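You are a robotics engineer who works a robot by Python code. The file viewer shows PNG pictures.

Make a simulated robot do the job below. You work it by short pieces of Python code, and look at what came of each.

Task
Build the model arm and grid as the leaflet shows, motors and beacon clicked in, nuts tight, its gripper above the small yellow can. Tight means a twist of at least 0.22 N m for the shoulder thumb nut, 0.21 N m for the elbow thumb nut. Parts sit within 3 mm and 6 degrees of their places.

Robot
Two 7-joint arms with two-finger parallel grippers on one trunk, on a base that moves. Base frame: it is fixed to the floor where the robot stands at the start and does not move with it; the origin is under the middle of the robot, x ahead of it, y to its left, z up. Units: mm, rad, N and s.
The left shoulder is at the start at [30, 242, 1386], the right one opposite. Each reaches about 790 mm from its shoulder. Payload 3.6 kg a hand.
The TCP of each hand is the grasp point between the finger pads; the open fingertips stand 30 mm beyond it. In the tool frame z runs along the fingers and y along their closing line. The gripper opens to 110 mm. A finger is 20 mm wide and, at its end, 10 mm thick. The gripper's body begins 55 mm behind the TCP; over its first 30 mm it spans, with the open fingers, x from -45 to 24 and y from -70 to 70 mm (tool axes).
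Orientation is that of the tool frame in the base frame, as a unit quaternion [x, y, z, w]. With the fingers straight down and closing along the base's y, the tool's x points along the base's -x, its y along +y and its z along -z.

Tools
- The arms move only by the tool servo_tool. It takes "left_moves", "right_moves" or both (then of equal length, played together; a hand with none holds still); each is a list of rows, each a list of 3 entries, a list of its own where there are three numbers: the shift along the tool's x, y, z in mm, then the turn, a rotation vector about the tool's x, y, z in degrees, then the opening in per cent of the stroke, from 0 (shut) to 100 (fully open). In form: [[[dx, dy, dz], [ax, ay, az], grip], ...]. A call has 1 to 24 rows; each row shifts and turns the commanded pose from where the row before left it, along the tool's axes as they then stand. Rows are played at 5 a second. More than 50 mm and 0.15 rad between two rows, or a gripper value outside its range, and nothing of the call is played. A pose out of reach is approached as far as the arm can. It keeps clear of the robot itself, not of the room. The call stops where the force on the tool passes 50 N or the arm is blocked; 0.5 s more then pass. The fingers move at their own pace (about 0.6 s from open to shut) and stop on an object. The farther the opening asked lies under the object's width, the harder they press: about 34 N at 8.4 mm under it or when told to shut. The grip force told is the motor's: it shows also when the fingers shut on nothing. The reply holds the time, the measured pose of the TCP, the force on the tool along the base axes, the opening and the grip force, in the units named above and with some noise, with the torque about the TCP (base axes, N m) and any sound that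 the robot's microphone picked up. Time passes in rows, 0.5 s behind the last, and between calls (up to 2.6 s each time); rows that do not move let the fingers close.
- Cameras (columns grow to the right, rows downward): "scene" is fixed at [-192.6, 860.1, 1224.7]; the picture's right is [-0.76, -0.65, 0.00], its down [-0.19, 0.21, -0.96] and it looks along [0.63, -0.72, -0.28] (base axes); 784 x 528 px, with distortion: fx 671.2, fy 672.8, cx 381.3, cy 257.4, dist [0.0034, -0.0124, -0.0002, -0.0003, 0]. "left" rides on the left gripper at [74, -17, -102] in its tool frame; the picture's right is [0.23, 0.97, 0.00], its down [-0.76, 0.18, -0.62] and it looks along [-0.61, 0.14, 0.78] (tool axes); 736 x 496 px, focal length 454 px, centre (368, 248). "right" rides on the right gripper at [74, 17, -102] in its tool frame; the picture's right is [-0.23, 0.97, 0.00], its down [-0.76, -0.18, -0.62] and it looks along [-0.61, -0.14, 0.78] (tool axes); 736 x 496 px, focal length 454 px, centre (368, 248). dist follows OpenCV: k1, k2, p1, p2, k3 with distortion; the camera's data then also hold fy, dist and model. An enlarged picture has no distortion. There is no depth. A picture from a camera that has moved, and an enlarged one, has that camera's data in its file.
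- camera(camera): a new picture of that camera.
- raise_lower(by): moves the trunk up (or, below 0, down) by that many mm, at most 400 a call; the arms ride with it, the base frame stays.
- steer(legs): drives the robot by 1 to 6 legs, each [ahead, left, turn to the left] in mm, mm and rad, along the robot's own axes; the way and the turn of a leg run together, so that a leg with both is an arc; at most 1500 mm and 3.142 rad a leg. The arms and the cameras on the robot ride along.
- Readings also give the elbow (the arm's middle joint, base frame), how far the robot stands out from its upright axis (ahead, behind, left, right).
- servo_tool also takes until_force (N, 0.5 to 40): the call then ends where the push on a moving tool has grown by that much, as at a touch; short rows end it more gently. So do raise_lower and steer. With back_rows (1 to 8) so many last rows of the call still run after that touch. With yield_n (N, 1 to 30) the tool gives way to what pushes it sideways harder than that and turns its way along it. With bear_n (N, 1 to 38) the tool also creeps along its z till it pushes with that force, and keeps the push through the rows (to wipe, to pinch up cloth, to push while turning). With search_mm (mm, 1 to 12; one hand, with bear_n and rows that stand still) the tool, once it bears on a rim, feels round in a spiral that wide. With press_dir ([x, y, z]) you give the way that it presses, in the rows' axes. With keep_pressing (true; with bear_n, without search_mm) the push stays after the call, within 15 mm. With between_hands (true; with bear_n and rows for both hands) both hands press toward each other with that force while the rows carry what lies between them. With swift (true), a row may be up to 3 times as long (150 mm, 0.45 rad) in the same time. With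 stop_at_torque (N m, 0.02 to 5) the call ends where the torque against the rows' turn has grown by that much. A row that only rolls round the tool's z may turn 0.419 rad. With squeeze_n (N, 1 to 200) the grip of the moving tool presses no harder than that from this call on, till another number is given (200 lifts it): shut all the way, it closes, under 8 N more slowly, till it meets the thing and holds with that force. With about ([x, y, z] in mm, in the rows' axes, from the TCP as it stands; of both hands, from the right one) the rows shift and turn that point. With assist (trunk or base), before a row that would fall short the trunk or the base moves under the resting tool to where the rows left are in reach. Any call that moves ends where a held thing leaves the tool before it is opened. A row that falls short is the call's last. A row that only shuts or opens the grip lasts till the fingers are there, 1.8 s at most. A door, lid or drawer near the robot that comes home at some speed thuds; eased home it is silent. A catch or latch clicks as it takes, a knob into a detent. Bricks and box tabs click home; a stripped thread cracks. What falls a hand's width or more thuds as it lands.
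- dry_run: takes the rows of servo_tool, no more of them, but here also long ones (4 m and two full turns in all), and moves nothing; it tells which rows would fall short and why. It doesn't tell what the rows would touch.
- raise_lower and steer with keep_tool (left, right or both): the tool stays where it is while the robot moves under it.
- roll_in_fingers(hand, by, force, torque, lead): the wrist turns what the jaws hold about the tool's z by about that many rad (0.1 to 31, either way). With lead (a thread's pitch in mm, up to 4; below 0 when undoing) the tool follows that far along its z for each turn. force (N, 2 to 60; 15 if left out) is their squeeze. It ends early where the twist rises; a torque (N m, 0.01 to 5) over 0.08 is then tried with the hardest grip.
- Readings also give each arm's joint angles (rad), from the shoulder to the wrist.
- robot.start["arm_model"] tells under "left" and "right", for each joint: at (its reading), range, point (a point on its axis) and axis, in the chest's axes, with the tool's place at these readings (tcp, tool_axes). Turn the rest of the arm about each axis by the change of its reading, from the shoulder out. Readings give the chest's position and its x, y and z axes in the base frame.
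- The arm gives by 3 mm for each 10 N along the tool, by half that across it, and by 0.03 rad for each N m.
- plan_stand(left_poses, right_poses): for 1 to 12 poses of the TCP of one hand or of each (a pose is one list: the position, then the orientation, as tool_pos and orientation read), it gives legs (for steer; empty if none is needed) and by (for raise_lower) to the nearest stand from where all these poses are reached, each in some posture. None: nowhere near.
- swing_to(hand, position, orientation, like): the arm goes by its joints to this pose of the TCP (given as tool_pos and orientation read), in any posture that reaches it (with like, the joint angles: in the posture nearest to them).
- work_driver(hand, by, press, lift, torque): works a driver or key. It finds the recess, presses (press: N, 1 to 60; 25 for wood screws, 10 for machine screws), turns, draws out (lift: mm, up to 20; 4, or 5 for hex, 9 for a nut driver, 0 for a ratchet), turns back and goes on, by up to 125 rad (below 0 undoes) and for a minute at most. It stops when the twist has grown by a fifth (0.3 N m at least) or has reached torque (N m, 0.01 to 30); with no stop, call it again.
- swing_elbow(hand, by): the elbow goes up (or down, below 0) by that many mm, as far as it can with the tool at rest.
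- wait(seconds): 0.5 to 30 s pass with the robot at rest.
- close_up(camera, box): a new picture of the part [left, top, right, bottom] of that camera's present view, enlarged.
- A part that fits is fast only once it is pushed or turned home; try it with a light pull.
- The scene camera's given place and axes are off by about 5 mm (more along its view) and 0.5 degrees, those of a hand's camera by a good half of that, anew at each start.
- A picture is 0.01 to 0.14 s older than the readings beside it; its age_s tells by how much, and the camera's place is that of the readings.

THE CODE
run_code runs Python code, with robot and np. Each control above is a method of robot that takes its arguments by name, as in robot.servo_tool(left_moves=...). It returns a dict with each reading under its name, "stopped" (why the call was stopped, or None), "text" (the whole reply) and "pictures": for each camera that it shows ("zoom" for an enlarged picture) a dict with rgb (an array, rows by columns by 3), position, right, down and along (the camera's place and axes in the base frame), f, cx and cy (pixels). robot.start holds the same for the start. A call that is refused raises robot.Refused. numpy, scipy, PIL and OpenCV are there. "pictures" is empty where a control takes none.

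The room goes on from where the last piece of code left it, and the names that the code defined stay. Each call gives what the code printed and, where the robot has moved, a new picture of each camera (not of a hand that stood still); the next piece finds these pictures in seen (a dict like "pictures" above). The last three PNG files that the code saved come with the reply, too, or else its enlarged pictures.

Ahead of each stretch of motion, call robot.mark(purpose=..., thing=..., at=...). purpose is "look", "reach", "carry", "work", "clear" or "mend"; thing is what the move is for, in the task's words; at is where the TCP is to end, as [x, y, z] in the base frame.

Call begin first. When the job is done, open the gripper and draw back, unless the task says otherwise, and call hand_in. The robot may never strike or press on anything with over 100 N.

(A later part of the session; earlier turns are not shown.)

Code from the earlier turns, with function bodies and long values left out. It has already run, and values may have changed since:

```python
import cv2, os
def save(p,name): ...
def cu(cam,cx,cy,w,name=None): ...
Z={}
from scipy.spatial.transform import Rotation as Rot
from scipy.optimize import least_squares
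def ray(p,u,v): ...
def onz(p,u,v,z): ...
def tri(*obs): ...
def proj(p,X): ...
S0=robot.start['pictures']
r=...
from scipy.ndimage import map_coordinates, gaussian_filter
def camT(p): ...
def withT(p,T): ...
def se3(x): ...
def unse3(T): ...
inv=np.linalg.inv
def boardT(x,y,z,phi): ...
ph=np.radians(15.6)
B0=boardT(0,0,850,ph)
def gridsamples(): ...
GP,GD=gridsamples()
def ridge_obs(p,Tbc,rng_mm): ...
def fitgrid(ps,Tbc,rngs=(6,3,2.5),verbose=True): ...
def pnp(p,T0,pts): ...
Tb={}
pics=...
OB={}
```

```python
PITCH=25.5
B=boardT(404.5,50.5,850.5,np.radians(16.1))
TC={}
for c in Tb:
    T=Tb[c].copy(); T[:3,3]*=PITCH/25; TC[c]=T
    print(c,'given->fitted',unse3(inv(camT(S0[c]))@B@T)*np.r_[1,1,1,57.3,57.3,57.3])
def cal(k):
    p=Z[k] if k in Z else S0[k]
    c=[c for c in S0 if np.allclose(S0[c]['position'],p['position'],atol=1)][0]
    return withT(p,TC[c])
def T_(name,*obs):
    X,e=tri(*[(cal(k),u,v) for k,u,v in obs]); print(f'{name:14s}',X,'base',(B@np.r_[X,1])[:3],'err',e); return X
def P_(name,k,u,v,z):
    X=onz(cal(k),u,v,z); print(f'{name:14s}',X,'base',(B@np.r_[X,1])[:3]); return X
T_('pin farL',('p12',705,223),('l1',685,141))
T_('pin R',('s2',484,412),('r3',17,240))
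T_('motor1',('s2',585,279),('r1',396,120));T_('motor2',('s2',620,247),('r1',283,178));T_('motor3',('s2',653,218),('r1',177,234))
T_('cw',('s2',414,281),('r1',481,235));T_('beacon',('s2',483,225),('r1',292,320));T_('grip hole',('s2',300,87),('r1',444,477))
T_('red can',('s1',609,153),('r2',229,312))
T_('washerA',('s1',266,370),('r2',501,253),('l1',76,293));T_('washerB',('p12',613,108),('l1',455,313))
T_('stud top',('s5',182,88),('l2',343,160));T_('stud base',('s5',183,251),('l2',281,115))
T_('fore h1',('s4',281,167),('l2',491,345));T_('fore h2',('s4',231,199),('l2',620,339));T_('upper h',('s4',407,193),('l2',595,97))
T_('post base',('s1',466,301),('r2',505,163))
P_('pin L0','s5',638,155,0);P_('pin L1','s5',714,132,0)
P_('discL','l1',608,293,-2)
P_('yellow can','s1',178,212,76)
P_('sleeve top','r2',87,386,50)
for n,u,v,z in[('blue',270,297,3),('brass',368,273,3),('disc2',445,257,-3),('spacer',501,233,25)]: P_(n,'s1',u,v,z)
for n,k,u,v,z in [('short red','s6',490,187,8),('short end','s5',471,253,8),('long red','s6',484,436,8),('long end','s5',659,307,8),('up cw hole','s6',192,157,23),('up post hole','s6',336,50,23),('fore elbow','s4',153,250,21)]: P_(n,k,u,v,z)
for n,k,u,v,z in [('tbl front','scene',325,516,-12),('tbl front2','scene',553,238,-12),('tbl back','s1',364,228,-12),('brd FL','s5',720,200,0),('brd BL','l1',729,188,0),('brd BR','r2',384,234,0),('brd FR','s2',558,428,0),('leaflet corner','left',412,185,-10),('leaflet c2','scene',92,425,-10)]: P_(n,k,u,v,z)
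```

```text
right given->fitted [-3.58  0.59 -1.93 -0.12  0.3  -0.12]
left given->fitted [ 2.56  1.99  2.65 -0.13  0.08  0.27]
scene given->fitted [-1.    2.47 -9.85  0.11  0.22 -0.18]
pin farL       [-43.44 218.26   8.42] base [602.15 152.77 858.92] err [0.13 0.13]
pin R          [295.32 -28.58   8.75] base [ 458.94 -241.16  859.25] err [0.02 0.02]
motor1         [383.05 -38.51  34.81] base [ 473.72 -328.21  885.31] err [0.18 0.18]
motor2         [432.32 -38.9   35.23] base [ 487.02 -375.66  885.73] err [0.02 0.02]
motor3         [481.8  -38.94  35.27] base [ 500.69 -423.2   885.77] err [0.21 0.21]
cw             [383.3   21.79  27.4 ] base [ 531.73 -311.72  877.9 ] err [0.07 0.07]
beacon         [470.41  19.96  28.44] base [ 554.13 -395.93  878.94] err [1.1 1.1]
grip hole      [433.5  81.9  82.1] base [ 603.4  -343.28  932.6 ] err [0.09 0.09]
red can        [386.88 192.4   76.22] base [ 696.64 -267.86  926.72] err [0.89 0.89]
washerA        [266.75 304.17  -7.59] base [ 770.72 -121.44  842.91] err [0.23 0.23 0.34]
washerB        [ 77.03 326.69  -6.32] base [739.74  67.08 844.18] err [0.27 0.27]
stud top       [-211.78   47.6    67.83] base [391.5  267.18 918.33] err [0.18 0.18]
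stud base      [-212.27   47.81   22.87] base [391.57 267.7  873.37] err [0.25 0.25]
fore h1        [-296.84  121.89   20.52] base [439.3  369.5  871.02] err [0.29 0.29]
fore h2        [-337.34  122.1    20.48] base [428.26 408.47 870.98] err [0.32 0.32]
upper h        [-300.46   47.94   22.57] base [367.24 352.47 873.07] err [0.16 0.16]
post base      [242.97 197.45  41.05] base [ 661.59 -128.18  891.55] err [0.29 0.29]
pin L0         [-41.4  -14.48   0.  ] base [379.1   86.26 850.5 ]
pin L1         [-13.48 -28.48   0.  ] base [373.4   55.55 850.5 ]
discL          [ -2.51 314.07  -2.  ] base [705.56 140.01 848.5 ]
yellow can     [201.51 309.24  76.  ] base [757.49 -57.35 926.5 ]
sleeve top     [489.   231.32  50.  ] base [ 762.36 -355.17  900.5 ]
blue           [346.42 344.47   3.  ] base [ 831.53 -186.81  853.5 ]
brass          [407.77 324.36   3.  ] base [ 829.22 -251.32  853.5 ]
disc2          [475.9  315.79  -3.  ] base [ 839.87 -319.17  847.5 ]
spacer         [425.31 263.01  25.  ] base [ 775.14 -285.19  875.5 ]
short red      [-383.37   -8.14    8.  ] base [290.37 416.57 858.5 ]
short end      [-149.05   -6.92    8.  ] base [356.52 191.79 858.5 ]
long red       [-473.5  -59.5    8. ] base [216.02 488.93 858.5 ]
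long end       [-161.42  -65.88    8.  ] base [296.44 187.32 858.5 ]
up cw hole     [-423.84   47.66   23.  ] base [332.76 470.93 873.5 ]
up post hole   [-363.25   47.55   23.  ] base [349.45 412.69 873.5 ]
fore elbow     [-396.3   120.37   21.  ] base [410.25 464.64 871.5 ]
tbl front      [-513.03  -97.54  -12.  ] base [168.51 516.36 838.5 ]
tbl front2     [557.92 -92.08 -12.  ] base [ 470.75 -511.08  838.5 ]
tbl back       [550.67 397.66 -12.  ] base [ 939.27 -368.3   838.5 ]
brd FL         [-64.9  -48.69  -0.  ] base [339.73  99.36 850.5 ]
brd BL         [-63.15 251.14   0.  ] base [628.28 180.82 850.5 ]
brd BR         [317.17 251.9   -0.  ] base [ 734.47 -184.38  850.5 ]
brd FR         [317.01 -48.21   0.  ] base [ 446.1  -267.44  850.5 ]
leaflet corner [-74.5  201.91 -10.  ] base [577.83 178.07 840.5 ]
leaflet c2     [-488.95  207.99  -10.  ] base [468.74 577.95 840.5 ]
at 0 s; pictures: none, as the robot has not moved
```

```python
Z['g1']=cu('scene',430,60,190,'a.png')
Z['g2']=cu('scene',420,90,130,'b.png')
sc=withT(S0['scene'],B@TC['scene'])
def tool2base(pos,quat): 
    T=np.eye(4);T[:3,:3]=Rot.from_quat(quat).as_matrix();T[:3,3]=pos;return T
# robot column radii
for u,v in [(672,300),(753,300),(652,350),(632,400),(612,450),(590,480),(578,525),(596,200),(615,250)]:
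    o,d=ray(sc,u,v); t=-(o[:2]@d[:2])/(d[:2]@d[:2]); X=o+t*d; print((u,v),'z',X[2].round(),'r',np.hypot(*X[:2]).round())
# post heights
def onaxis(p,u,v,xy):
    o,d=ray(p,u,v); t=((np.array(xy)-o[:2])@d[:2])/(d[:2]@d[:2]); X=o+t*d; return X[2],np.cross(d[:2]/np.linalg.norm(d[:2]),X[:2]-xy)
pp=cal('post')
for n,u,v in[('top',394,41),('thread end',394,99),('base',393,491),('L',379,200),('R',408,200)]: print(n,onaxis(pp,u,v,np.array([243,197.4])))
pp=cal('s5')
for n,u,v in[('top',182,88),('thread end',183,160),('base',183,251),('L',164,200),('R',202,200)]: print(n,onaxis(pp,u,v,np.array([-212,47.7])))
def bq(yaw_deg=0,tilt_deg=0):
    # fingers down, closing along board u; yaw about z; tilt: fingers lean forward
    R=Rot.from_euler('z',16.1+yaw_deg,degrees=True)*Rot.from_euler('y',-tilt_deg,degrees=True)*Rot.from_quat([0,1,0,0])
    return R.as_quat()
def bp(u,v,w): return (B@np.array([u,v,w,1.]))[:3]
def pose(u,v,w,yaw=0,tilt=0): return list(bp(u,v,w))+list(bq(yaw,tilt))
L=[pose(-317,-62,30,90),pose(-317,-62,30,-90),pose(140,-28,30,-90),pose(-42,100,30,0),pose(0,314,20,0),pose(170,197,220,-90)]
Rr=[pose(346,344,25),pose(476,316,25),pose(482,-39,45),pose(243,197,250),pose(50,50,260),pose(489,231,40,0,45)]
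for a,b in[(L,Rr),(L[1:],Rr),(L[1:4],None)]:
    kw={'left_poses':a}; 
    if b: kw['right_poses']=b
    r=robot.plan_stand(**kw); print(r['text'])
```

```text
(672, 300) z 933.0 r 48.0
(753, 300) z 949.0 r 41.0
(652, 350) z 862.0 r 64.0
(632, 400) z 786.0 r 81.0
(612, 450) z 705.0 r 99.0
(590, 480) z 653.0 r 124.0
(578, 525) z 576.0 r 134.0
(596, 200) z 1057.0 r 152.0
(615, 250) z 993.0 r 123.0
top (np.float64(191.52317507219115), array(0.07))
thread end (np.float64(172.5426541231156), array(0.))
base (np.float64(40.10533785542833), array(-0.14))
L (np.float64(139.10390568442477), array(4.83))
R (np.float64(139.14096512113386), array(-4.74))
top (np.float64(67.80402693724409), array(-0.35))
thread end (np.float64(48.03024266857585), array(-0.34))
base (np.float64(22.6908329268407), array(-0.))
L (np.float64(37.06034004032654), array(4.72))
R (np.float64(36.84495128633654), array(-5.12))
legs: None
by: None
legs: None
by: None
legs: [[75.0, -75.0, 0.0]]
by: -100.0
at 0 s; pictures: scene, a.png, b.png
```

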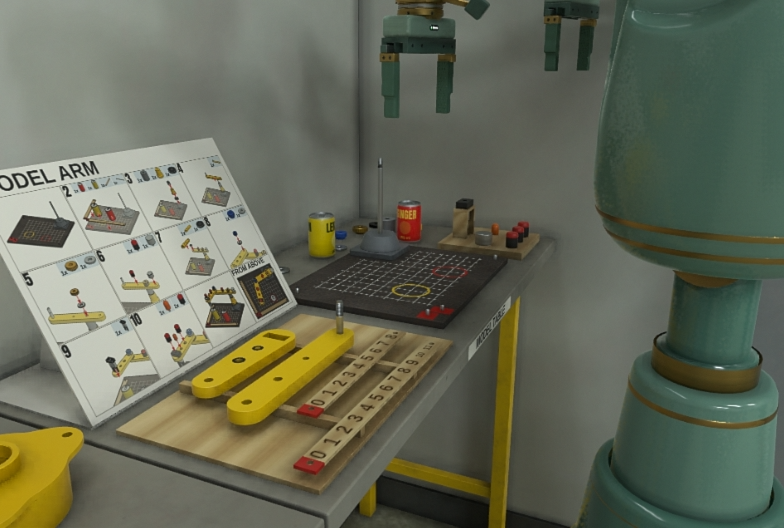

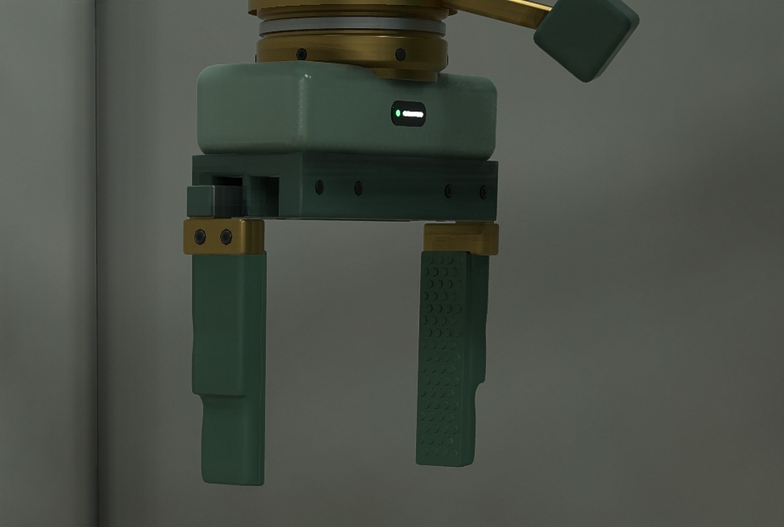

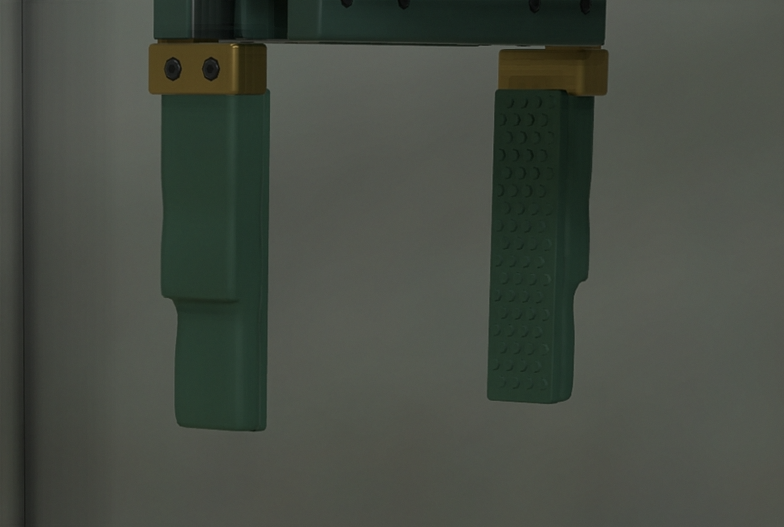

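```python
AM=robot.start['arm_model']
def fk(h,q,full=False):
    m=AM[h]; T=np.eye(4); pts=[]
    for k in range(7):
        a=np.array(m['axis'][k]);a/=np.linalg.norm(a); p=np.array(m['point'][k]); 
        pts.append(T[:3,:3]@p+T[:3,3])
        R=cv2.Rodrigues(a*(q[k]-m['at'][k]))[0]; J=np.eye(4);J[:3,:3]=R;J[:3,3]=p-R@p; T=T@J
    E=np.eye(4);E[:3,:3]=np.array(m['tool_axes']).T;E[:3,3]=m['tcp']
    return (T@E,np.array(pts)) if full else T@E
def chestT(r):
    T=np.eye(4);T[:3,:3]=np.array(r['chest axes']).T;T[:3,3]=r['chest position'];return T
def ik(h,Tc,Tt,q0,wq=1.0):
    lo,hi=np.array(AM[h]['range']).T; G=inv(Tc)@Tt; q0=np.clip(q0,lo+.031,hi-.031)
    def res(q):
        T=fk(h,q); return np.r_[T[:3,3]-G[:3,3],200*cv2.Rodrigues(G[:3,:3].T@T[:3,:3])[0].ravel(),wq*(q-q0)]
    s=least_squares(res,q0,bounds=(lo+.03,hi-.03),max_nfev=60); return s.x,np.linalg.norm(res(s.x)[:6])
def PT(u,v,w,yaw=0,tilt=0): return tool2base(bp(u,v,w),bq(yaw,tilt))
def standT(u,v,dz,yaw=0):
    T=np.eye(4); T[:3,:3]=Rot.from_euler('z',16.1+yaw,degrees=True).as_matrix(); T[:2,3]=bp(u,v,0)[:2]; T[2,3]=dz
    return T@chestT(robot.start)
for h,ps in [('left',L),('right',Rr)]:
    for p in ps:
        print(h,np.round(p[:3]),robot.plan_stand(**{h+'_poses':[p]})['text'].replace('\n',' '))
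Tc=standT(150,-250,-100)
rng=np.random.default_rng(0)
for h,T in [('right',PT(346,344,25)),('right',PT(243,197,220)),('right',PT(430,-39,50)),('left',PT(-100,0,40)),('left',PT(170,197,190,-90))]:
    print(h)
    lo,hi=np.array(AM[h]['range']).T
    for k in range(8):
        q0=np.array(AM[h]['at']); q0[4:]=rng.uniform(lo[4:],hi[4:])
        q,e=ik(h,Tc,T,q0,0.3)
        if e<2: print('  ',q,round(e,1),(Tc@np.r_[fk(h,q,True)[1][3],1])[:3].round())
```

```text
left [257. 338. 880.] legs: [] by: 0.0
left [257. 338. 880.] legs: [] by: 0.0
left [416. -92. 880.] legs: [] by: -300.0
left [489. 119. 880.] legs: [] by: -200.0
left [706. 138. 870.] legs: [[225.0, 0.0, 0.0]] by: -200.0
left [ 641.  -58. 1070.] legs: [[150.0, -150.0, 0.0]] by: -100.0
right [ 831. -187.  876.] legs: [[225.0, 0.0, 0.0], [0.0, 0.0, 0.262]] by: -200.0
right [ 840. -319.  876.] legs: [[225.0, 0.0, 0.0], [0.0, 0.0, 0.524]] by: -200.0
right [ 501. -423.  896.] legs: [] by: -200.0
right [ 661. -128. 1100.] legs: [[150.0, 0.0, 0.0]] by: -100.0
right [ 466.   16. 1110.] legs: [[0.0, 75.0, 0.0]] by: 0.0
right [ 762. -355.  890.] legs: [[75.0, 0.0, 0.0]] by: -300.0
right
right
   [ 1.62  0.46 -1.68  1.69  2.13 -1.77  1.77] 0.0 [ 614. -412. 1290.]
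   [ 2.05  0.29 -2.27  1.69  2.33 -1.19  1.45] 0.0 [ 592. -371. 1402.]
   [ 1.85  0.4  -1.98  1.69  2.2  -1.47  1.63] 0.0 [ 609. -399. 1348.]
   [ 2.01  0.32 -2.2   1.69 -1.54  1.25 -2.34] 0.0 [ 597. -379. 1390.]
   [ 1.76  0.43 -1.86  1.69  2.17 -1.59  1.69] 0.0 [ 612. -406. 1325.]
   [ 1.65  0.45 -1.72  1.69  2.14 -1.73  1.76] 0.0 [ 614. -411. 1297.]
right
   [ 1.08  1.25 -1.9   2.41 -2.75  1.41 -2.2 ] 0.0 [ 480. -634. 1216.]
   [-0.24 -0.37  0.37  2.41  0.87 -2.68  0.56] 0.0 [ 223. -301.  995.]
   [ 1.24  1.23 -2.08  2.41 -2.73  1.36 -2.13] 0.0 [ 491. -628. 1227.]
   [ 0.91  1.27 -1.72  2.41  1.22 -1.46  1.72] 0.0 [ 469. -638. 1205.]
   [ 1.62  1.09 -2.53  2.41 -2.68  1.17 -1.89] 0.0 [ 529. -600. 1265.]
left
   [ 1.5   0.96 -2.34  2.29 -2.58  1.2  -1.91] 0.0 [ 287.  366. 1247.]
   [ 1.18  1.07 -1.95  2.29  1.28 -1.4   1.81] 0.0 [ 244.  371. 1206.]
   [ 1.14  1.08 -1.9   2.29  1.29 -1.43  1.8 ] 0.0 [ 239.  371. 1200.]
   [ 0.95  1.1  -1.69  2.29  1.31 -1.52  1.77] 0.0 [ 222.  369. 1182.]
   [-0.15  0.55 -0.3   2.29  2.69  2.43  2.81] 0.0 [ 105.  221. 1014.]
left
   [ 1.42  0.11 -1.5   1.41 -2.38  1.93  2.23] 0.0 [ 462.  170. 1232.]
   [ 1.69  0.08 -1.88  1.41  2.17 -1.53  0.17] 0.0 [ 469.  162. 1306.]
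   [ 0.96 -0.08 -0.85  1.41  2.57  2.83  1.31] 0.0 [ 430.  104. 1117.]
   [ 2.01 -0.11 -2.35  1.41 -1.19  1.08  2.39] 0.0 [ 462.  105. 1389.]
   [ 1.33  0.1  -1.39  1.41 -2.56  2.07  2.14] 0.0 [ 459.  165. 1208.]
   [ 1.79  0.04 -2.01  1.41  2.24 -1.4   0.1 ] 0.0 [ 469.  151. 1332.]
at 0 s; pictures: scene
```

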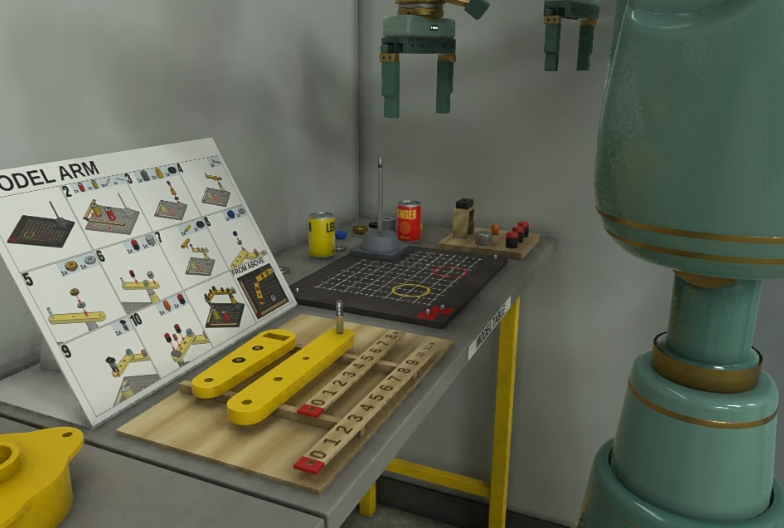

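```python
Z['w1']=cu('right',260,90,300,'a.png')
Z['w2']=cu('scene',500,420,320,'b.png')
for n,k,u,v,z in [('baseboard','right',266,0,-850),('baseboard','right',292,48,-850),('baseboard top','right',256,0,-850+80),('tbl corner','right',182,157,-12)]: P_(n,k,u,v,z)
for w in (560,600,650,700): 
    o,d=ray(cal('scene'),359,100); print(w,o+d*(w-o[0])/d[0])
for n,u,v in [('leaf top R',215,139),('leaf bot R',297,312)]:
    o,d=ray(cal('scene'),u,v); print(n,o+d*(-75-o[0])/d[0])
```

```text
baseboard      [ 571.67 -135.95 -850.  ] base [ 432.42 -536.45    0.5 ]
baseboard      [ 580.56   -4.16 -850.  ] base [ 561.5  -508.44    0.5 ]
baseboard top  [ 572.66 -152.65 -770.  ] base [ 416.64 -542.03   80.5 ]
tbl corner     [548.7  -97.06 -12.  ] base [ 463.41 -503.6   838.5 ]
560 [560.   401.36 280.93]
600 [600.   421.29 278.45]
650 [650.   446.21 275.36]
700 [700.   471.12 272.26]
leaf top R [-75.   343.59 252.35]
leaf bot R [-75.   200.23 -20.13]
at 0 s; pictures: a.png, b.png
```

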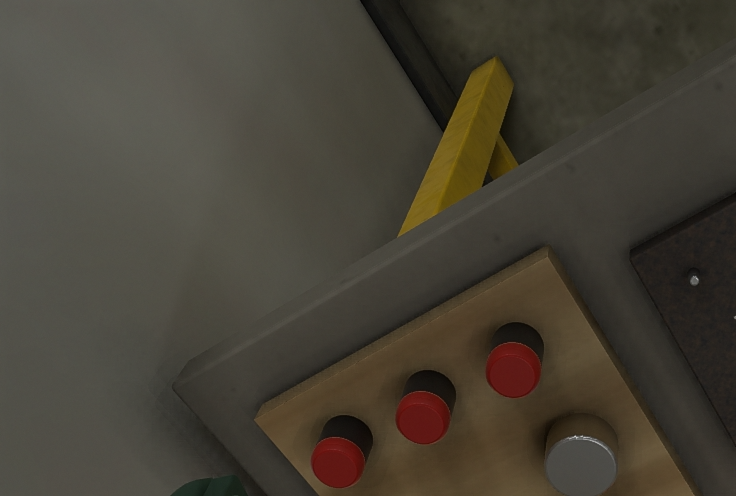

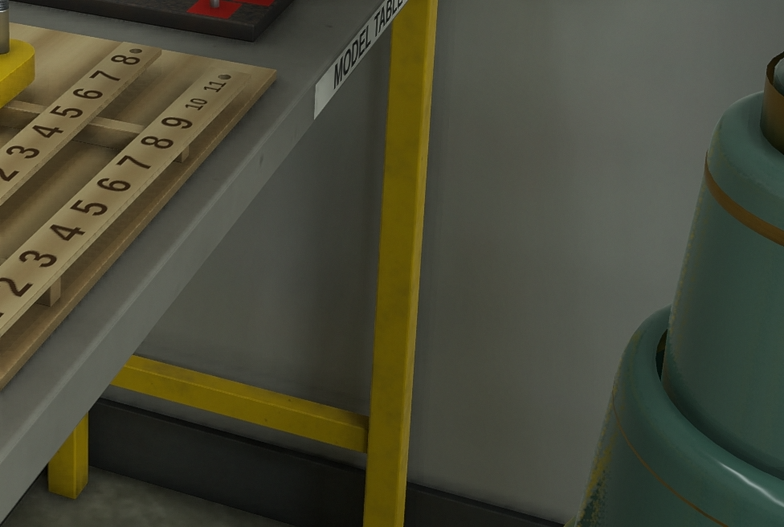

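```python
from scipy.spatial.transform import Slerp
from scipy.interpolate import CubicSpline, PchipInterpolator
ST={'r':robot.start}; LOG=[]
def curT(h,r=None):
    r=r or ST['r']; return tool2base(r[h+'_tool_pos'],r[h+'_orientation'])
def toB(X): return (inv(B)@np.r_[X,1])[:3]
def yawtilt(T):
    R=Rot.from_euler('z',-16.1,degrees=True)*Rot.from_matrix(T[:3,:3])*Rot.from_quat([0,1,0,0]).inv()
    e=R.as_euler('ZYX',degrees=True); return np.array([e[0],-e[1],e[2]])
def note(r,hs=('left','right')):
    ST['r']=r; LOG.append({k:v for k,v in r.items() if k!='pictures'})
    print('t',r.get('clock'),'stopped:',r['stopped'])
    for h in hs:
        T=curT(h,r); print(f" {h} uvw",toB(T[:3,3]),'ytr',yawtilt(T),'F',r[h+'_force'],'M',r[h+'_wrist_torque'],'w',r[h+'_gripper_width'],'gf',r[h+'_grip_force'],'\n    elbow',toB(r[h+'_elbow']).round(),'q',r[h+'_joint angles'])
    known=('stopped','text','clock','pictures','trunk travel left (down, up)','robot x, y, heading','stands out','chest position','chest axes')
    for k in r:
        if k not in known and not any(k==h+s for h in('left','right') for s in('_tool_pos','_orientation','_force','_wrist_torque','_gripper_width','_grip_force','_joint angles','_elbow')): print('  ',k,':',r[k])
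    return r
def rows_from(T0,Ts,gs):
    rows=[];T=T0
    for Tn,g in zip(Ts,gs):
        D=inv(T)@Tn; rows.append([[float(x) for x in D[:3,3]],[float(x) for x in np.degrees(Rot.from_matrix(D[:3,:3]).as_rotvec())],float(np.clip(g,0,100))]); T=Tn
    return rows
def path(T0,wps,g0,gs=None,vmax=42,wmax=0.135,n=None,blend=35):
    """smooth path through waypoints (corners rounded), eased; gs: grip at each waypoint"""
    Ts=[T0]+list(wps); G=[g0]+(list(gs) if gs is not None else [g0]*len(wps))
    P=np.array([T[:3,3] for T in Ts]); R=Rot.from_matrix([T[:3,:3] for T in Ts])
    seg=np.array([max(np.linalg.norm(P[i+1]-P[i])/vmax,(R[i].inv()*R[i+1]).magnitude()/wmax,1e-3) for i in range(len(Ts)-1)])
    s=np.r_[0,np.cumsum(seg)]; L=s[-1]; sl=Slerp(s,R)
    if n is None: n=int(np.ceil(L+1.5))
    v=np.minimum(1,np.minimum((np.arange(n)+.9)/1.9,(n-np.arange(n)-.25)/2.2)); t=np.cumsum(v)/v.sum()*L
    out=[];go=[]
    for x in t:
        x=min(x,L); hw=min(blend/vmax,x,L-x); xs=np.clip(x+hw*np.linspace(-1,1,9),0,L)
        T=np.eye(4); T[:3,3]=[np.interp(xs,s,P[:,k]).mean() for k in range(3)]; T[:3,:3]=sl(xs).mean().as_matrix(); out.append(T); go.append(np.interp(x,s,G))
    return out,go
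GR={'left':100.,'right':100.}
def pct(mm): return mm/110*100
def go(h,wps,gs=None,dry=False,T0=None,tail=0,pk={},**kw):
    T0=curT(h) if T0 is None else T0
    Ts,g=path(T0,wps,GR[h],gs,**pk); rows=rows_from(T0,Ts,g)+[[[0,0,0],[0,0,0],float(g[-1])]]*tail
    if dry:
        k=int(np.ceil(len(rows)/24)); idx=list(range(k-1,len(Ts)-1,k))+[len(Ts)-1]
        r=robot.dry_run(**{h+'_moves':rows_from(T0,[Ts[i] for i in idx],[g[i] for i in idx])}); print(len(rows),'rows;',r['text']); return r
    for i in range(0,len(rows),24):
        r=robot.servo_tool(**{h+'_moves':rows[i:i+24]},**kw); GR[h]=rows[i:i+24][-1][2]
        if r['stopped']: break
    return note(r,(h,))
def simpath(h,Tc,T0,wps,q0,pr=True):
    Ts,_=path(T0,wps,0); q=np.array(q0,float); out=[]
    for T in Ts:
        q,e=ik(h,Tc,T,q,0.5); out.append((q,e,toB((Tc@np.r_[fk(h,q,True)[1][3],1])[:3])))
    if pr: print(h,'end q',q,'max err',round(max(o[1] for o in out),1),'elbow',out[-1][2].round(),'max elbow u',round(max(o[2][0] for o in out)),'max|q7|',round(max(abs(o[0][6]) for o in out),2))
    return q
Tc=chestT(robot.start); Tc[2,3]-=100
T=curT('left'); T[2,3]-=100; q=AM['left']['at']
for W in [PT(-266,-7,120,-90),PT(-266,-7,33,-90),PT(-42,102,60,0),PT(-42,102,31,0),PT(-317,-62,90,-90),PT(-317,-62,33,-90),PT(141,-28,60,-90),PT(141,-28,31,-90)]:
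    q=simpath('left',Tc,T,[W],q); T=W
go('left',[PT(-266,-7,120,-90)],dry=True)
go('left',[PT(141,-28,131,-90)],dry=True)
go('left',[PT(110,-28,131,-90)],dry=True)
```

```text
left end q [ 1.1   1.22 -1.46  2.2   1.72 -1.65  0.21] max err 0.0 elbow [-527. -114.  374.] max elbow u -333 max|q7| 1.91
left end q [ 0.92  1.13 -1.51  2.03  1.46 -1.44  0.11] max err 0.0 elbow [-512. -110.  336.] max elbow u -512 max|q7| 0.19
left end q [ 1.19  0.38 -1.52  1.31  1.72 -1.64  1.73] max err 0.0 elbow [-297.  -16.  317.] max elbow u -297 max|q7| 1.73
left end q [ 1.16  0.35 -1.56  1.24  1.67 -1.56  1.67] max err 0.0 elbow [-290.  -21.  306.] max elbow u -290 max|q7| 1.71
left end q [ 0.98  1.42 -1.55  2.33  1.49 -1.44  0.12] max err 0.0 elbow [-564. -163.  393.] max elbow u -304 max|q7| 1.64
left end q [ 0.87  1.33 -1.6   2.2   1.32 -1.31  0.1 ] max err 0.0 elbow [-552. -152.  367.] max elbow u -552 max|q7| 0.11
left end q [ 1.17 -0.14 -1.6   1.08  1.69 -1.68  0.49] max err 0.0 elbow [-141.  -61.  308.] max elbow u -141 max|q7| 0.66
left end q [ 1.11 -0.17 -1.61  1.    1.62 -1.63  0.42] max err 0.0 elbow [-136.  -73.  293.] max elbow u -136 max|q7| 0.47
12 rows; every row is in reach
12 rows; every row is in reach
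12 rows; every row is in reach
at 0 s; pictures: scene
```

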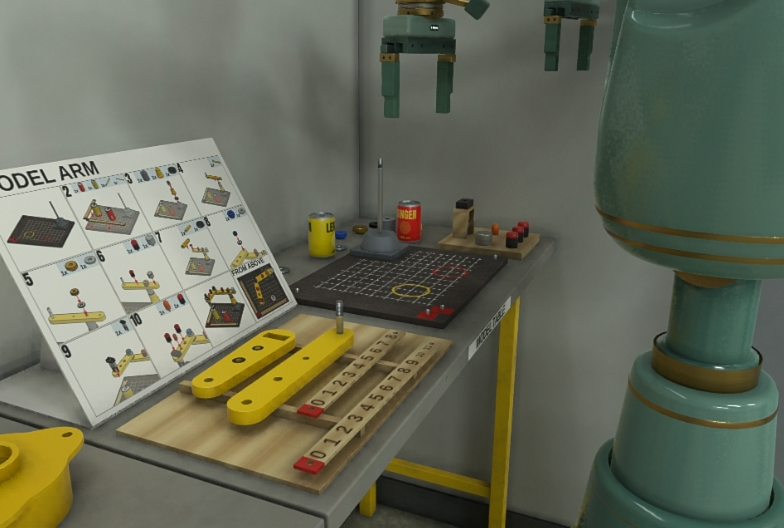

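```python
import time
def mosaic(cam,k=4,rows=None,cols=None):
    W,H=(784,528) if cam=='scene' else (736,496); tw,th=W//k,H//k
    img=np.zeros((H*k,W*k,3),np.uint8); ref=None
    for j in (rows if rows is not None else range(k)):
        for i in (cols if cols is not None else range(k)):
            z=robot.close_up(camera=cam,box=[i*tw,j*th,(i+1)*tw,(j+1)*th])['pictures']['zoom']
            if ref is None:
                ref=dict(z); ref['cx']=z['cx']+i*W-.5; ref['cy']=z['cy']+j*H-.5
            M=np.array([[ref['f']/z['f'],0,ref['cx']-(z['cx']-.5)*ref['f']/z['f']-i*W],[0,ref['f']/z['f'],ref['cy']-(z['cy']-.5)*ref['f']/z['f']-j*H]])
            img[j*H:(j+1)*H,i*W:(i+1)*W]=cv2.warpAffine(z['rgb'],M,(W,H),flags=cv2.INTER_LINEAR,borderMode=cv2.BORDER_REPLICATE)
    ref['rgb']=img; ref['cam']=cam; ref['Tg']=camT(ref); ref['reading']=None if cam=='scene' else curT(cam)
    return ref
t0=time.time(); V={}
V['L0']=mosaic('left'); V['R0']=mosaic('right'); V['S0']=mosaic('scene'); print(time.time()-t0)
for k in V: print(k,V[k]['f'],V[k]['cx'],V[k]['cy'])
Z['ru1']=cu('scene',310,435,130);Z['ru2']=cu('scene',405,335,130)
T=curT('left'); 
robot.mark(purpose='reach',thing='short ruler',at=[float(T[0,3]),float(T[1,3]),float(T[2,3]-100)])
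r=note(robot.raise_lower(by=-100)); print(r['text'])
```

```text
43.735880613327026
L0 1816.5 1471.5 991.5
R0 1816.5 1471.5 991.5
S0 2680.8 1523.1 1025.5
t 1.8 stopped: None
 left uvw [-33.19   7.6  231.1 ] ytr [-16.1   -0.    -0.11] F [0.4, 0.5, -0.7] M [-0.02, 0.01, 0.01] w 110.0 gf 0.1 
    elbow [-314.   14.  488.] q [1.869, 0.461, -1.876, 1.929, 2.152, -1.562, 1.881]
 right uvw [ 257.81 -148.94  289.2 ] ytr [-16.1  -0.    0. ] F [-0.8, -0.1, 0.0] M [-0.04, 0.04, 0.01] w 110.2 gf 0.1 
    elbow [ 482. -333.  451.] q [1.726, 1.08, -1.489, 2.328, -2.117, 2.033, -2.566]
clock: 1.8
left_tool_pos: [402.6, 84.5, 1081.6]
left_orientation: [0.0, 1.0, -0.001, 0.0]
left_force: [0.4, 0.5, -0.7]
left_wrist_torque: [-0.02, 0.01, 0.01]
left_gripper_width: 110.0
left_grip_force: 0.1
left_joint angles: [1.869, 0.461, -1.876, 1.929, 2.152, -1.562, 1.881]
left_elbow: [331.2, 355.9, 1338.7]
right_tool_pos: [332.9, -238.5, 1139.7]
right_orientation: [0.0, 1.0, 0.0, 0.0]
right_force: [-0.8, -0.1, 0.0]
right_wrist_torque: [-0.04, 0.04, 0.01]
right_gripper_width: 110.2
right_grip_force: 0.1
right_joint angles: [1.726, 1.08, -1.489, 2.328, -2.117, 2.033, -2.566]
right_elbow: [218.6, -505.2, 1301.9]
trunk travel left (down, up): [-400.0, 363.0]
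robot x, y, heading: [-2.0, 0.1, -0.001]
stands out: [457.0, 276.0, 421.0, 566.0]
chest position: [26.6, -0.8, 1285.0]
chest axes: [[0.9973, 0.0, -0.0731], [0.0, 1.0, 0.0], [0.0731, 0.0, 0.9973]]
at 2 s; pictures: scene, right, left, 110_zoom.png, 111_zoom.png, 112_zoom.png
```

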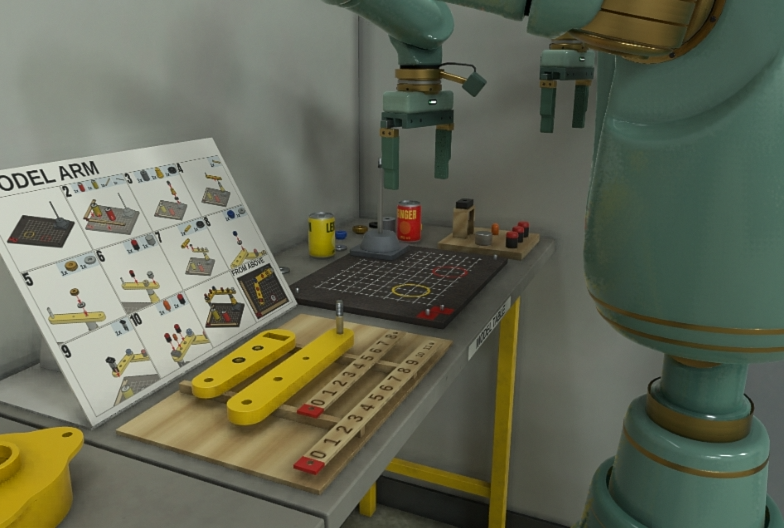

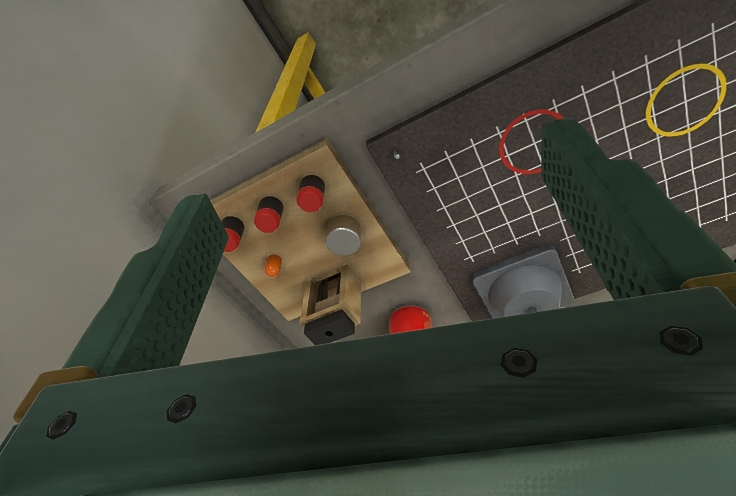

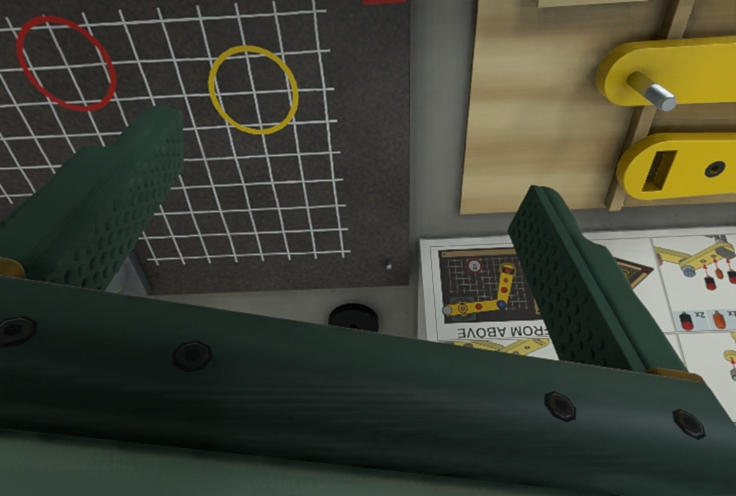

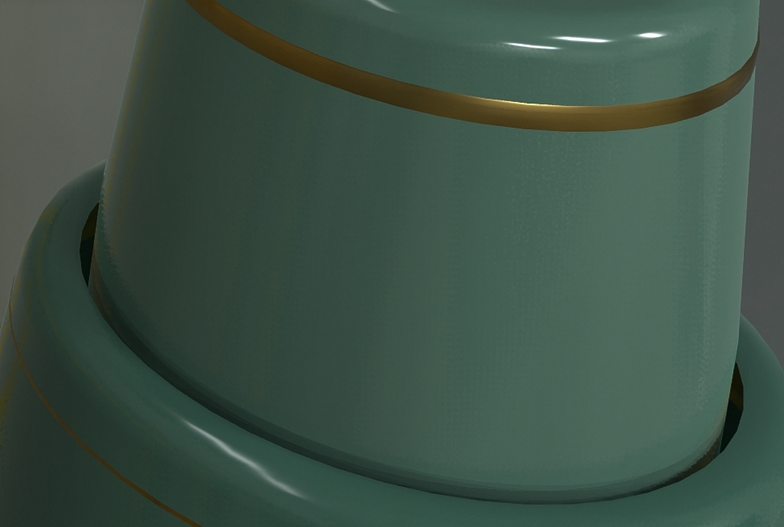

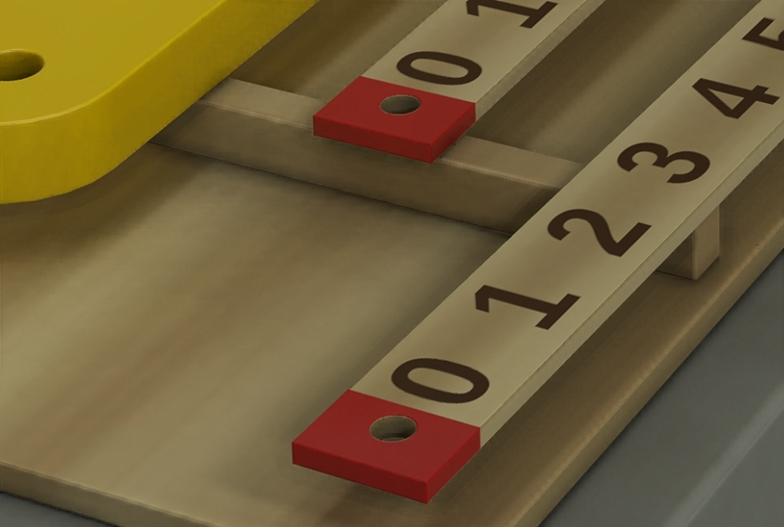

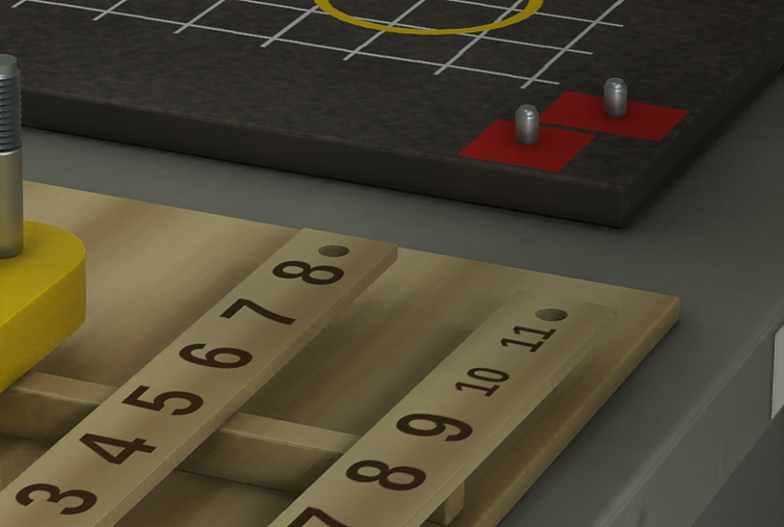

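```python
V['L1']=mosaic('left',rows=[0,1,2]); V['R1']=mosaic('right',rows=[0,1,2],cols=[1,2,3])
# grid model: nominal units of 25, scaled by pitch, with per-line offset and slope
CAL={'left':inv(V['L0']['Tg'])@B@TC['left'],'right':inv(V['R0']['Tg'])@B@TC['right'],'scene':inv(V['S0']['Tg'])@B@TC['scene']}
def guessT(v): return inv(B)@v['Tg']@CAL[v['cam']]
def addgrid(v,rngs=(6,3,2.5)):
    T=guessT(v); T[:3,3]*=25/PITCH
    T,O=fitgrid(v,T,rngs); v['O']=O[0]; T[:3,3]*=PITCH/25; v['T']=T
for k in V: addgrid(V[k]); print(k,unse3(inv(guessT(V[k]))@V[k]['T'])*np.r_[1,1,1,57.3,57.3,57.3])
for k in ['L0','L1','R0','R1']: print(k,unse3(inv(V[k]['reading'])@V[k]['Tg'])[:3])
def crop(v,X=None,uv=None,w=400,name='a.png',out=800,marks=None):
    if uv is None: uv=proj(withT(v,v['T']),X)
    s=out/w; hh=int(out*0.67); M=np.array([[s,0,out/2-s*uv[0]],[0,s,hh/2-s*uv[1]]])
    img=cv2.warpAffine(v['rgb'],M,(out,hh),flags=cv2.INTER_CUBIC)
    q=withT(v,v['T']); q={k:q[k] for k in('position','right','down','along')}; q.update(rgb=img,f=v['f']*s,cx=v['cx']*s+M[0,2],cy=v['cy']*s+M[1,2])
    im=img.copy()
    if marks is not None:
        for a in np.atleast_2d(proj(q,marks)): cv2.circle(im,(int(round(a[0]*16)),int(round(a[1]*16))),16,(0,255,255),-1,cv2.LINE_AA,4)
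    if name: save(im,name)
    return q
crop(V['L1'],uv=(1950,1170),w=560,name='a.png')
crop(V['L0'],uv=(2400,1130),w=1100,name='b.png')
```

```text
n 431 med|r| 0.673 inl 0.65
L0 [ 0.07 -0.42  0.12 -0.03 -0.03 -0.01]
n 396 med|r| 0.515 inl 0.74
R0 [-0.01 -0.65 -0.35 -0.06 -0.02 -0.01]
n 481 med|r| 0.172 inl 0.98
S0 [ 0.17 -0.02 -0.52  0.01 -0.01  0.01]
n 378 med|r| 0.797 inl 0.61
L1 [-0.04  1.06  0.43  0.    0.09 -0.15]
n 316 med|r| 0.539 inl 0.7
R1 [ 1.46 -1.3   0.98 -0.06 -0.   -0.14]
L0 [  72.6   -18.51 -104.86]
L1 [  73.9   -18.9  -100.76]
R0 [  72.6   18.  -100.8]
R1 [  72.5   15.4 -102.3]
at 2 s; pictures: a.png, b.png
```

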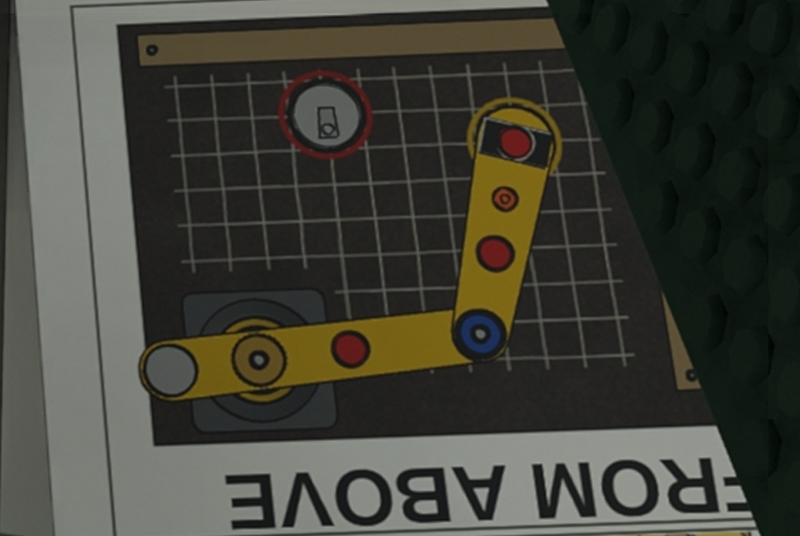

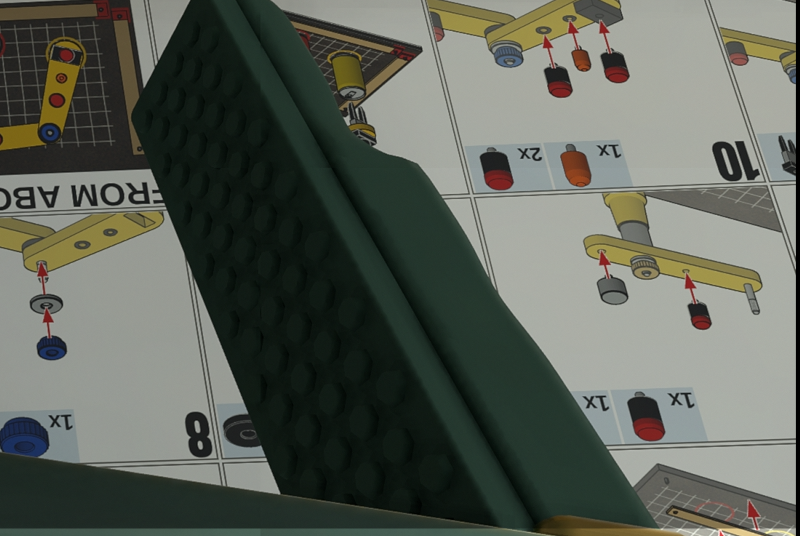

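```python
OFF=np.zeros(21)
def gridpts(o):
    P=o[:,:3].copy(); vert=np.abs(P[:,0]/25-np.round(P[:,0]/25))<1e-6
    idx=np.where(vert,np.round(P[:,0]/25),12+np.round(P[:,1]/25)).astype(int); return P*PITCH/25,vert,idx
def gridres(v,T,off):
    o=v['O']; P,vert,idx=gridpts(o); P[vert,0]+=off[idx[vert]]; P[~vert,1]+=off[idx[~vert]]
    return ((np.atleast_2d(proj(withT(v,T),P))-o[:,3:5])*o[:,5:7]).sum(1)
def ba_grid(keys):
    global OFF
    def res(x): return np.concatenate([gridres(V[k],V[k]['T']@se3(x[21+6*i:27+6*i]),x[:21]) for i,k in enumerate(keys)]+[x[:21]*1.0])
    s=least_squares(res,np.r_[OFF,np.zeros(6*len(keys))],loss='cauchy',f_scale=0.5,x_scale=np.r_[np.ones(21)*.2,[1,1,1,.003,.003,.003]*len(keys)])
    OFF=s.x[:21]
    for i,k in enumerate(keys):
        V[k]['T']=V[k]['T']@se3(s.x[21+6*i:27+6*i]); r=gridres(V[k],V[k]['T'],OFF); print(k,len(r),np.median(np.abs(r)).round(3),s.x[21+6*i:27+6*i]*np.r_[1,1,1,57.3,57.3,57.3])
    print(OFF)
ba_grid(['L0','L1','R0','R1','S0'])
robot.mark(purpose='reach',thing='short ruler',at=bp(-266,-7,33).tolist())
go('left',[PT(-266,-7,112,-90)],[pct(37)])
```

```text
L0 431 0.58 [-0.28 -1.58 -0.48 -0.18  0.04 -0.03]
L1 378 0.617 [ 0.17 -1.03  0.2  -0.13 -0.04 -0.05]
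R0 396 0.433 [ 0.04 -0.61  0.15 -0.06  0.01  0.01]
R1 316 0.401 [ 0.23 -0.31  0.12 -0.03 -0.02  0.  ]
S0 481 0.154 [ 0.31 -0.05 -0.05 -0.   -0.01  0.01]
[ 0.03  0.11 -0.04 -0.14  0.04 -0.06  0.23  0.01  0.06  0.02 -0.15 -0.1   0.05 -0.05 -0.19 -0.    0.11 -0.19  0.08 -0.07  0.31]
t 5.2 stopped: None
 left uvw [-267.83   -6.58  109.7 ] ytr [-90.25  -0.25  -0.05] F [-0.4, -0.3, -0.1] M [-0.01, -0.01, 0.0] w 37.3 gf 0.2 
    elbow [-522.  -89.  402.] q [1.478, 1.237, -1.894, 2.243, 1.641, -1.471, 0.208]
   left joints allow a turn about the tool's z of : [3.142, -2.793]
at 5 s; pictures: scene, left
```

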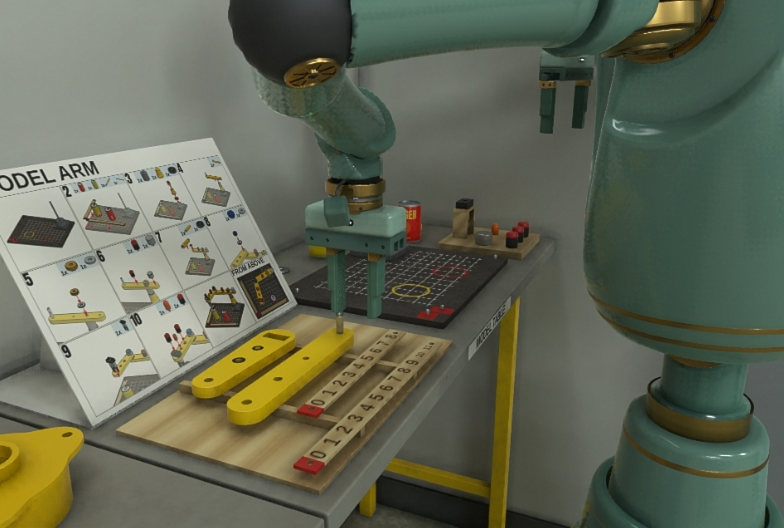

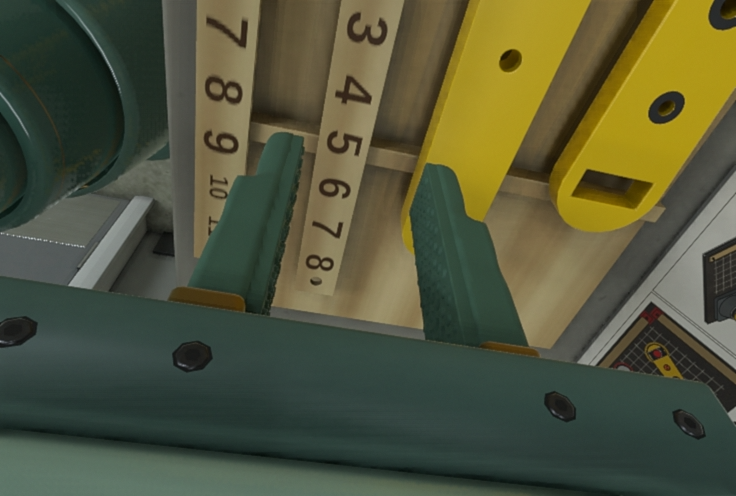

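```python
V['L2']=mosaic('left',rows=[0,1,2]); v=V['L2']
for c,ks in [('left',['L0','L1']),('right',['R0','R1']),('scene',['S0'])]:
    CAL[c]=se3(np.mean([unse3(inv(V[k]['Tg'])@B@V[k]['T']) for k in ks],axis=0)); print(c,unse3(CAL[c])*np.r_[1,1,1,57.3,57.3,57.3])
v['T']=guessT(v)
C={}
C['a']=crop(v,uv=(400,900),w=900,name='a.png')
C['b']=crop(v,uv=(1330,880),w=1000,name='b.png')
C['c']=crop(v,uv=(2400,480),w=1300,name='c.png')
for z in (-850,-600,-300,-100): print(z,onz(withT(v,v['T']),560,800,z),onz(withT(v,v['T']),320,1100,z))
o=V['L1']['O']; r=gridres(V['L1'],V['L1']['T'],OFF); P,vert,idx=gridpts(o)
for i in (0,1,2,3,13,14,15): print(i,np.round(r[idx==i],1))
```

```text
left [ 2.52  1.    2.79 -0.3   0.11  0.15]
right [-2.72 -0.85 -1.49 -0.23  0.29 -0.19]
scene [ -0.53   2.4  -10.43   0.12   0.19  -0.16]
-850 [ 466.5  -475.79 -850.  ] [ 799.11 -681.56 -850.  ]
-600 [ 277.09 -368.45 -600.  ] [ 531.38 -525.77 -600.  ]
-300 [  49.81 -239.65 -300.  ] [ 210.11 -338.81 -300.  ]
-100 [-101.71 -153.78 -100.  ] [  -4.07 -214.18 -100.  ]
0 [-1.1 -1.  -1.   0.9  2.1  3.4  2.2  2.2  0.9  1.  -0.4 -0.3 -0.2 -0.2 -1.3 -1.2 -1.1 -0.   0.1  1.4  1.4  2.5  2.5  2.5]
1 [ 0.1  0.2  0.2 -1.1  1.9  1.9 -0.8  0.6  0.7  0.6 -0.4 -0.4 -0.4 -0.2 -0.2 -0.2 -0.1 -0.1  0.6  1.   1.1  1.1]
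2 [ 1.6  1.6  1.9  1.6  0.2  0.3  0.3 -0.9 -0.9 -0.8 -1.9 -1.8 -1.7 -1.7 -2.9 -1.5 -1.5 -0.3  0.8  0.9  0.3 -0.1 -0.1 -0.1]
3 [ 0.3 -0.1 -1.1  0.4 -3.5 -3.3  0.4 -1.7 -3.  -2.9 -1.5 -0.3  0.8  1.   0.9 -0.2 -1.1 -0.  -0.   1.1  1.1  1. ]
13 [-4.6 -3.2 -3.1  0.6 -0.   1.7  2.1  0.2  0.3 -1.2 -2.6 -2.5 -2.5 -3.8 -3.8 -3.8 -0.8 -0.8  0.7  1.6  1.6  1.7  2.5  1.   1. ]
14 [ 1.3  1.3 -0.   0.1  0.2  0.2  0.2  0.3  0.3 -0.7 -0.9 -2.2 -2.1 -2.1 -2.1 -2.  -1.7 -0.7 -0.5  0.8  0.8 -0.8 -1.7 -1.6 -1.6 -0.2]
15 [-3.3 -3.3 -3.2 -4.  -3.7 -3.6 -3.8 -3.6 -2.3 -2.3 -1.  -0.4  0.9  1.   0.4  0.4  0.5  0.5 -0.1 -0.  -0.   0.   0. ]
at 5 s; pictures: a.png, b.png, c.png
```

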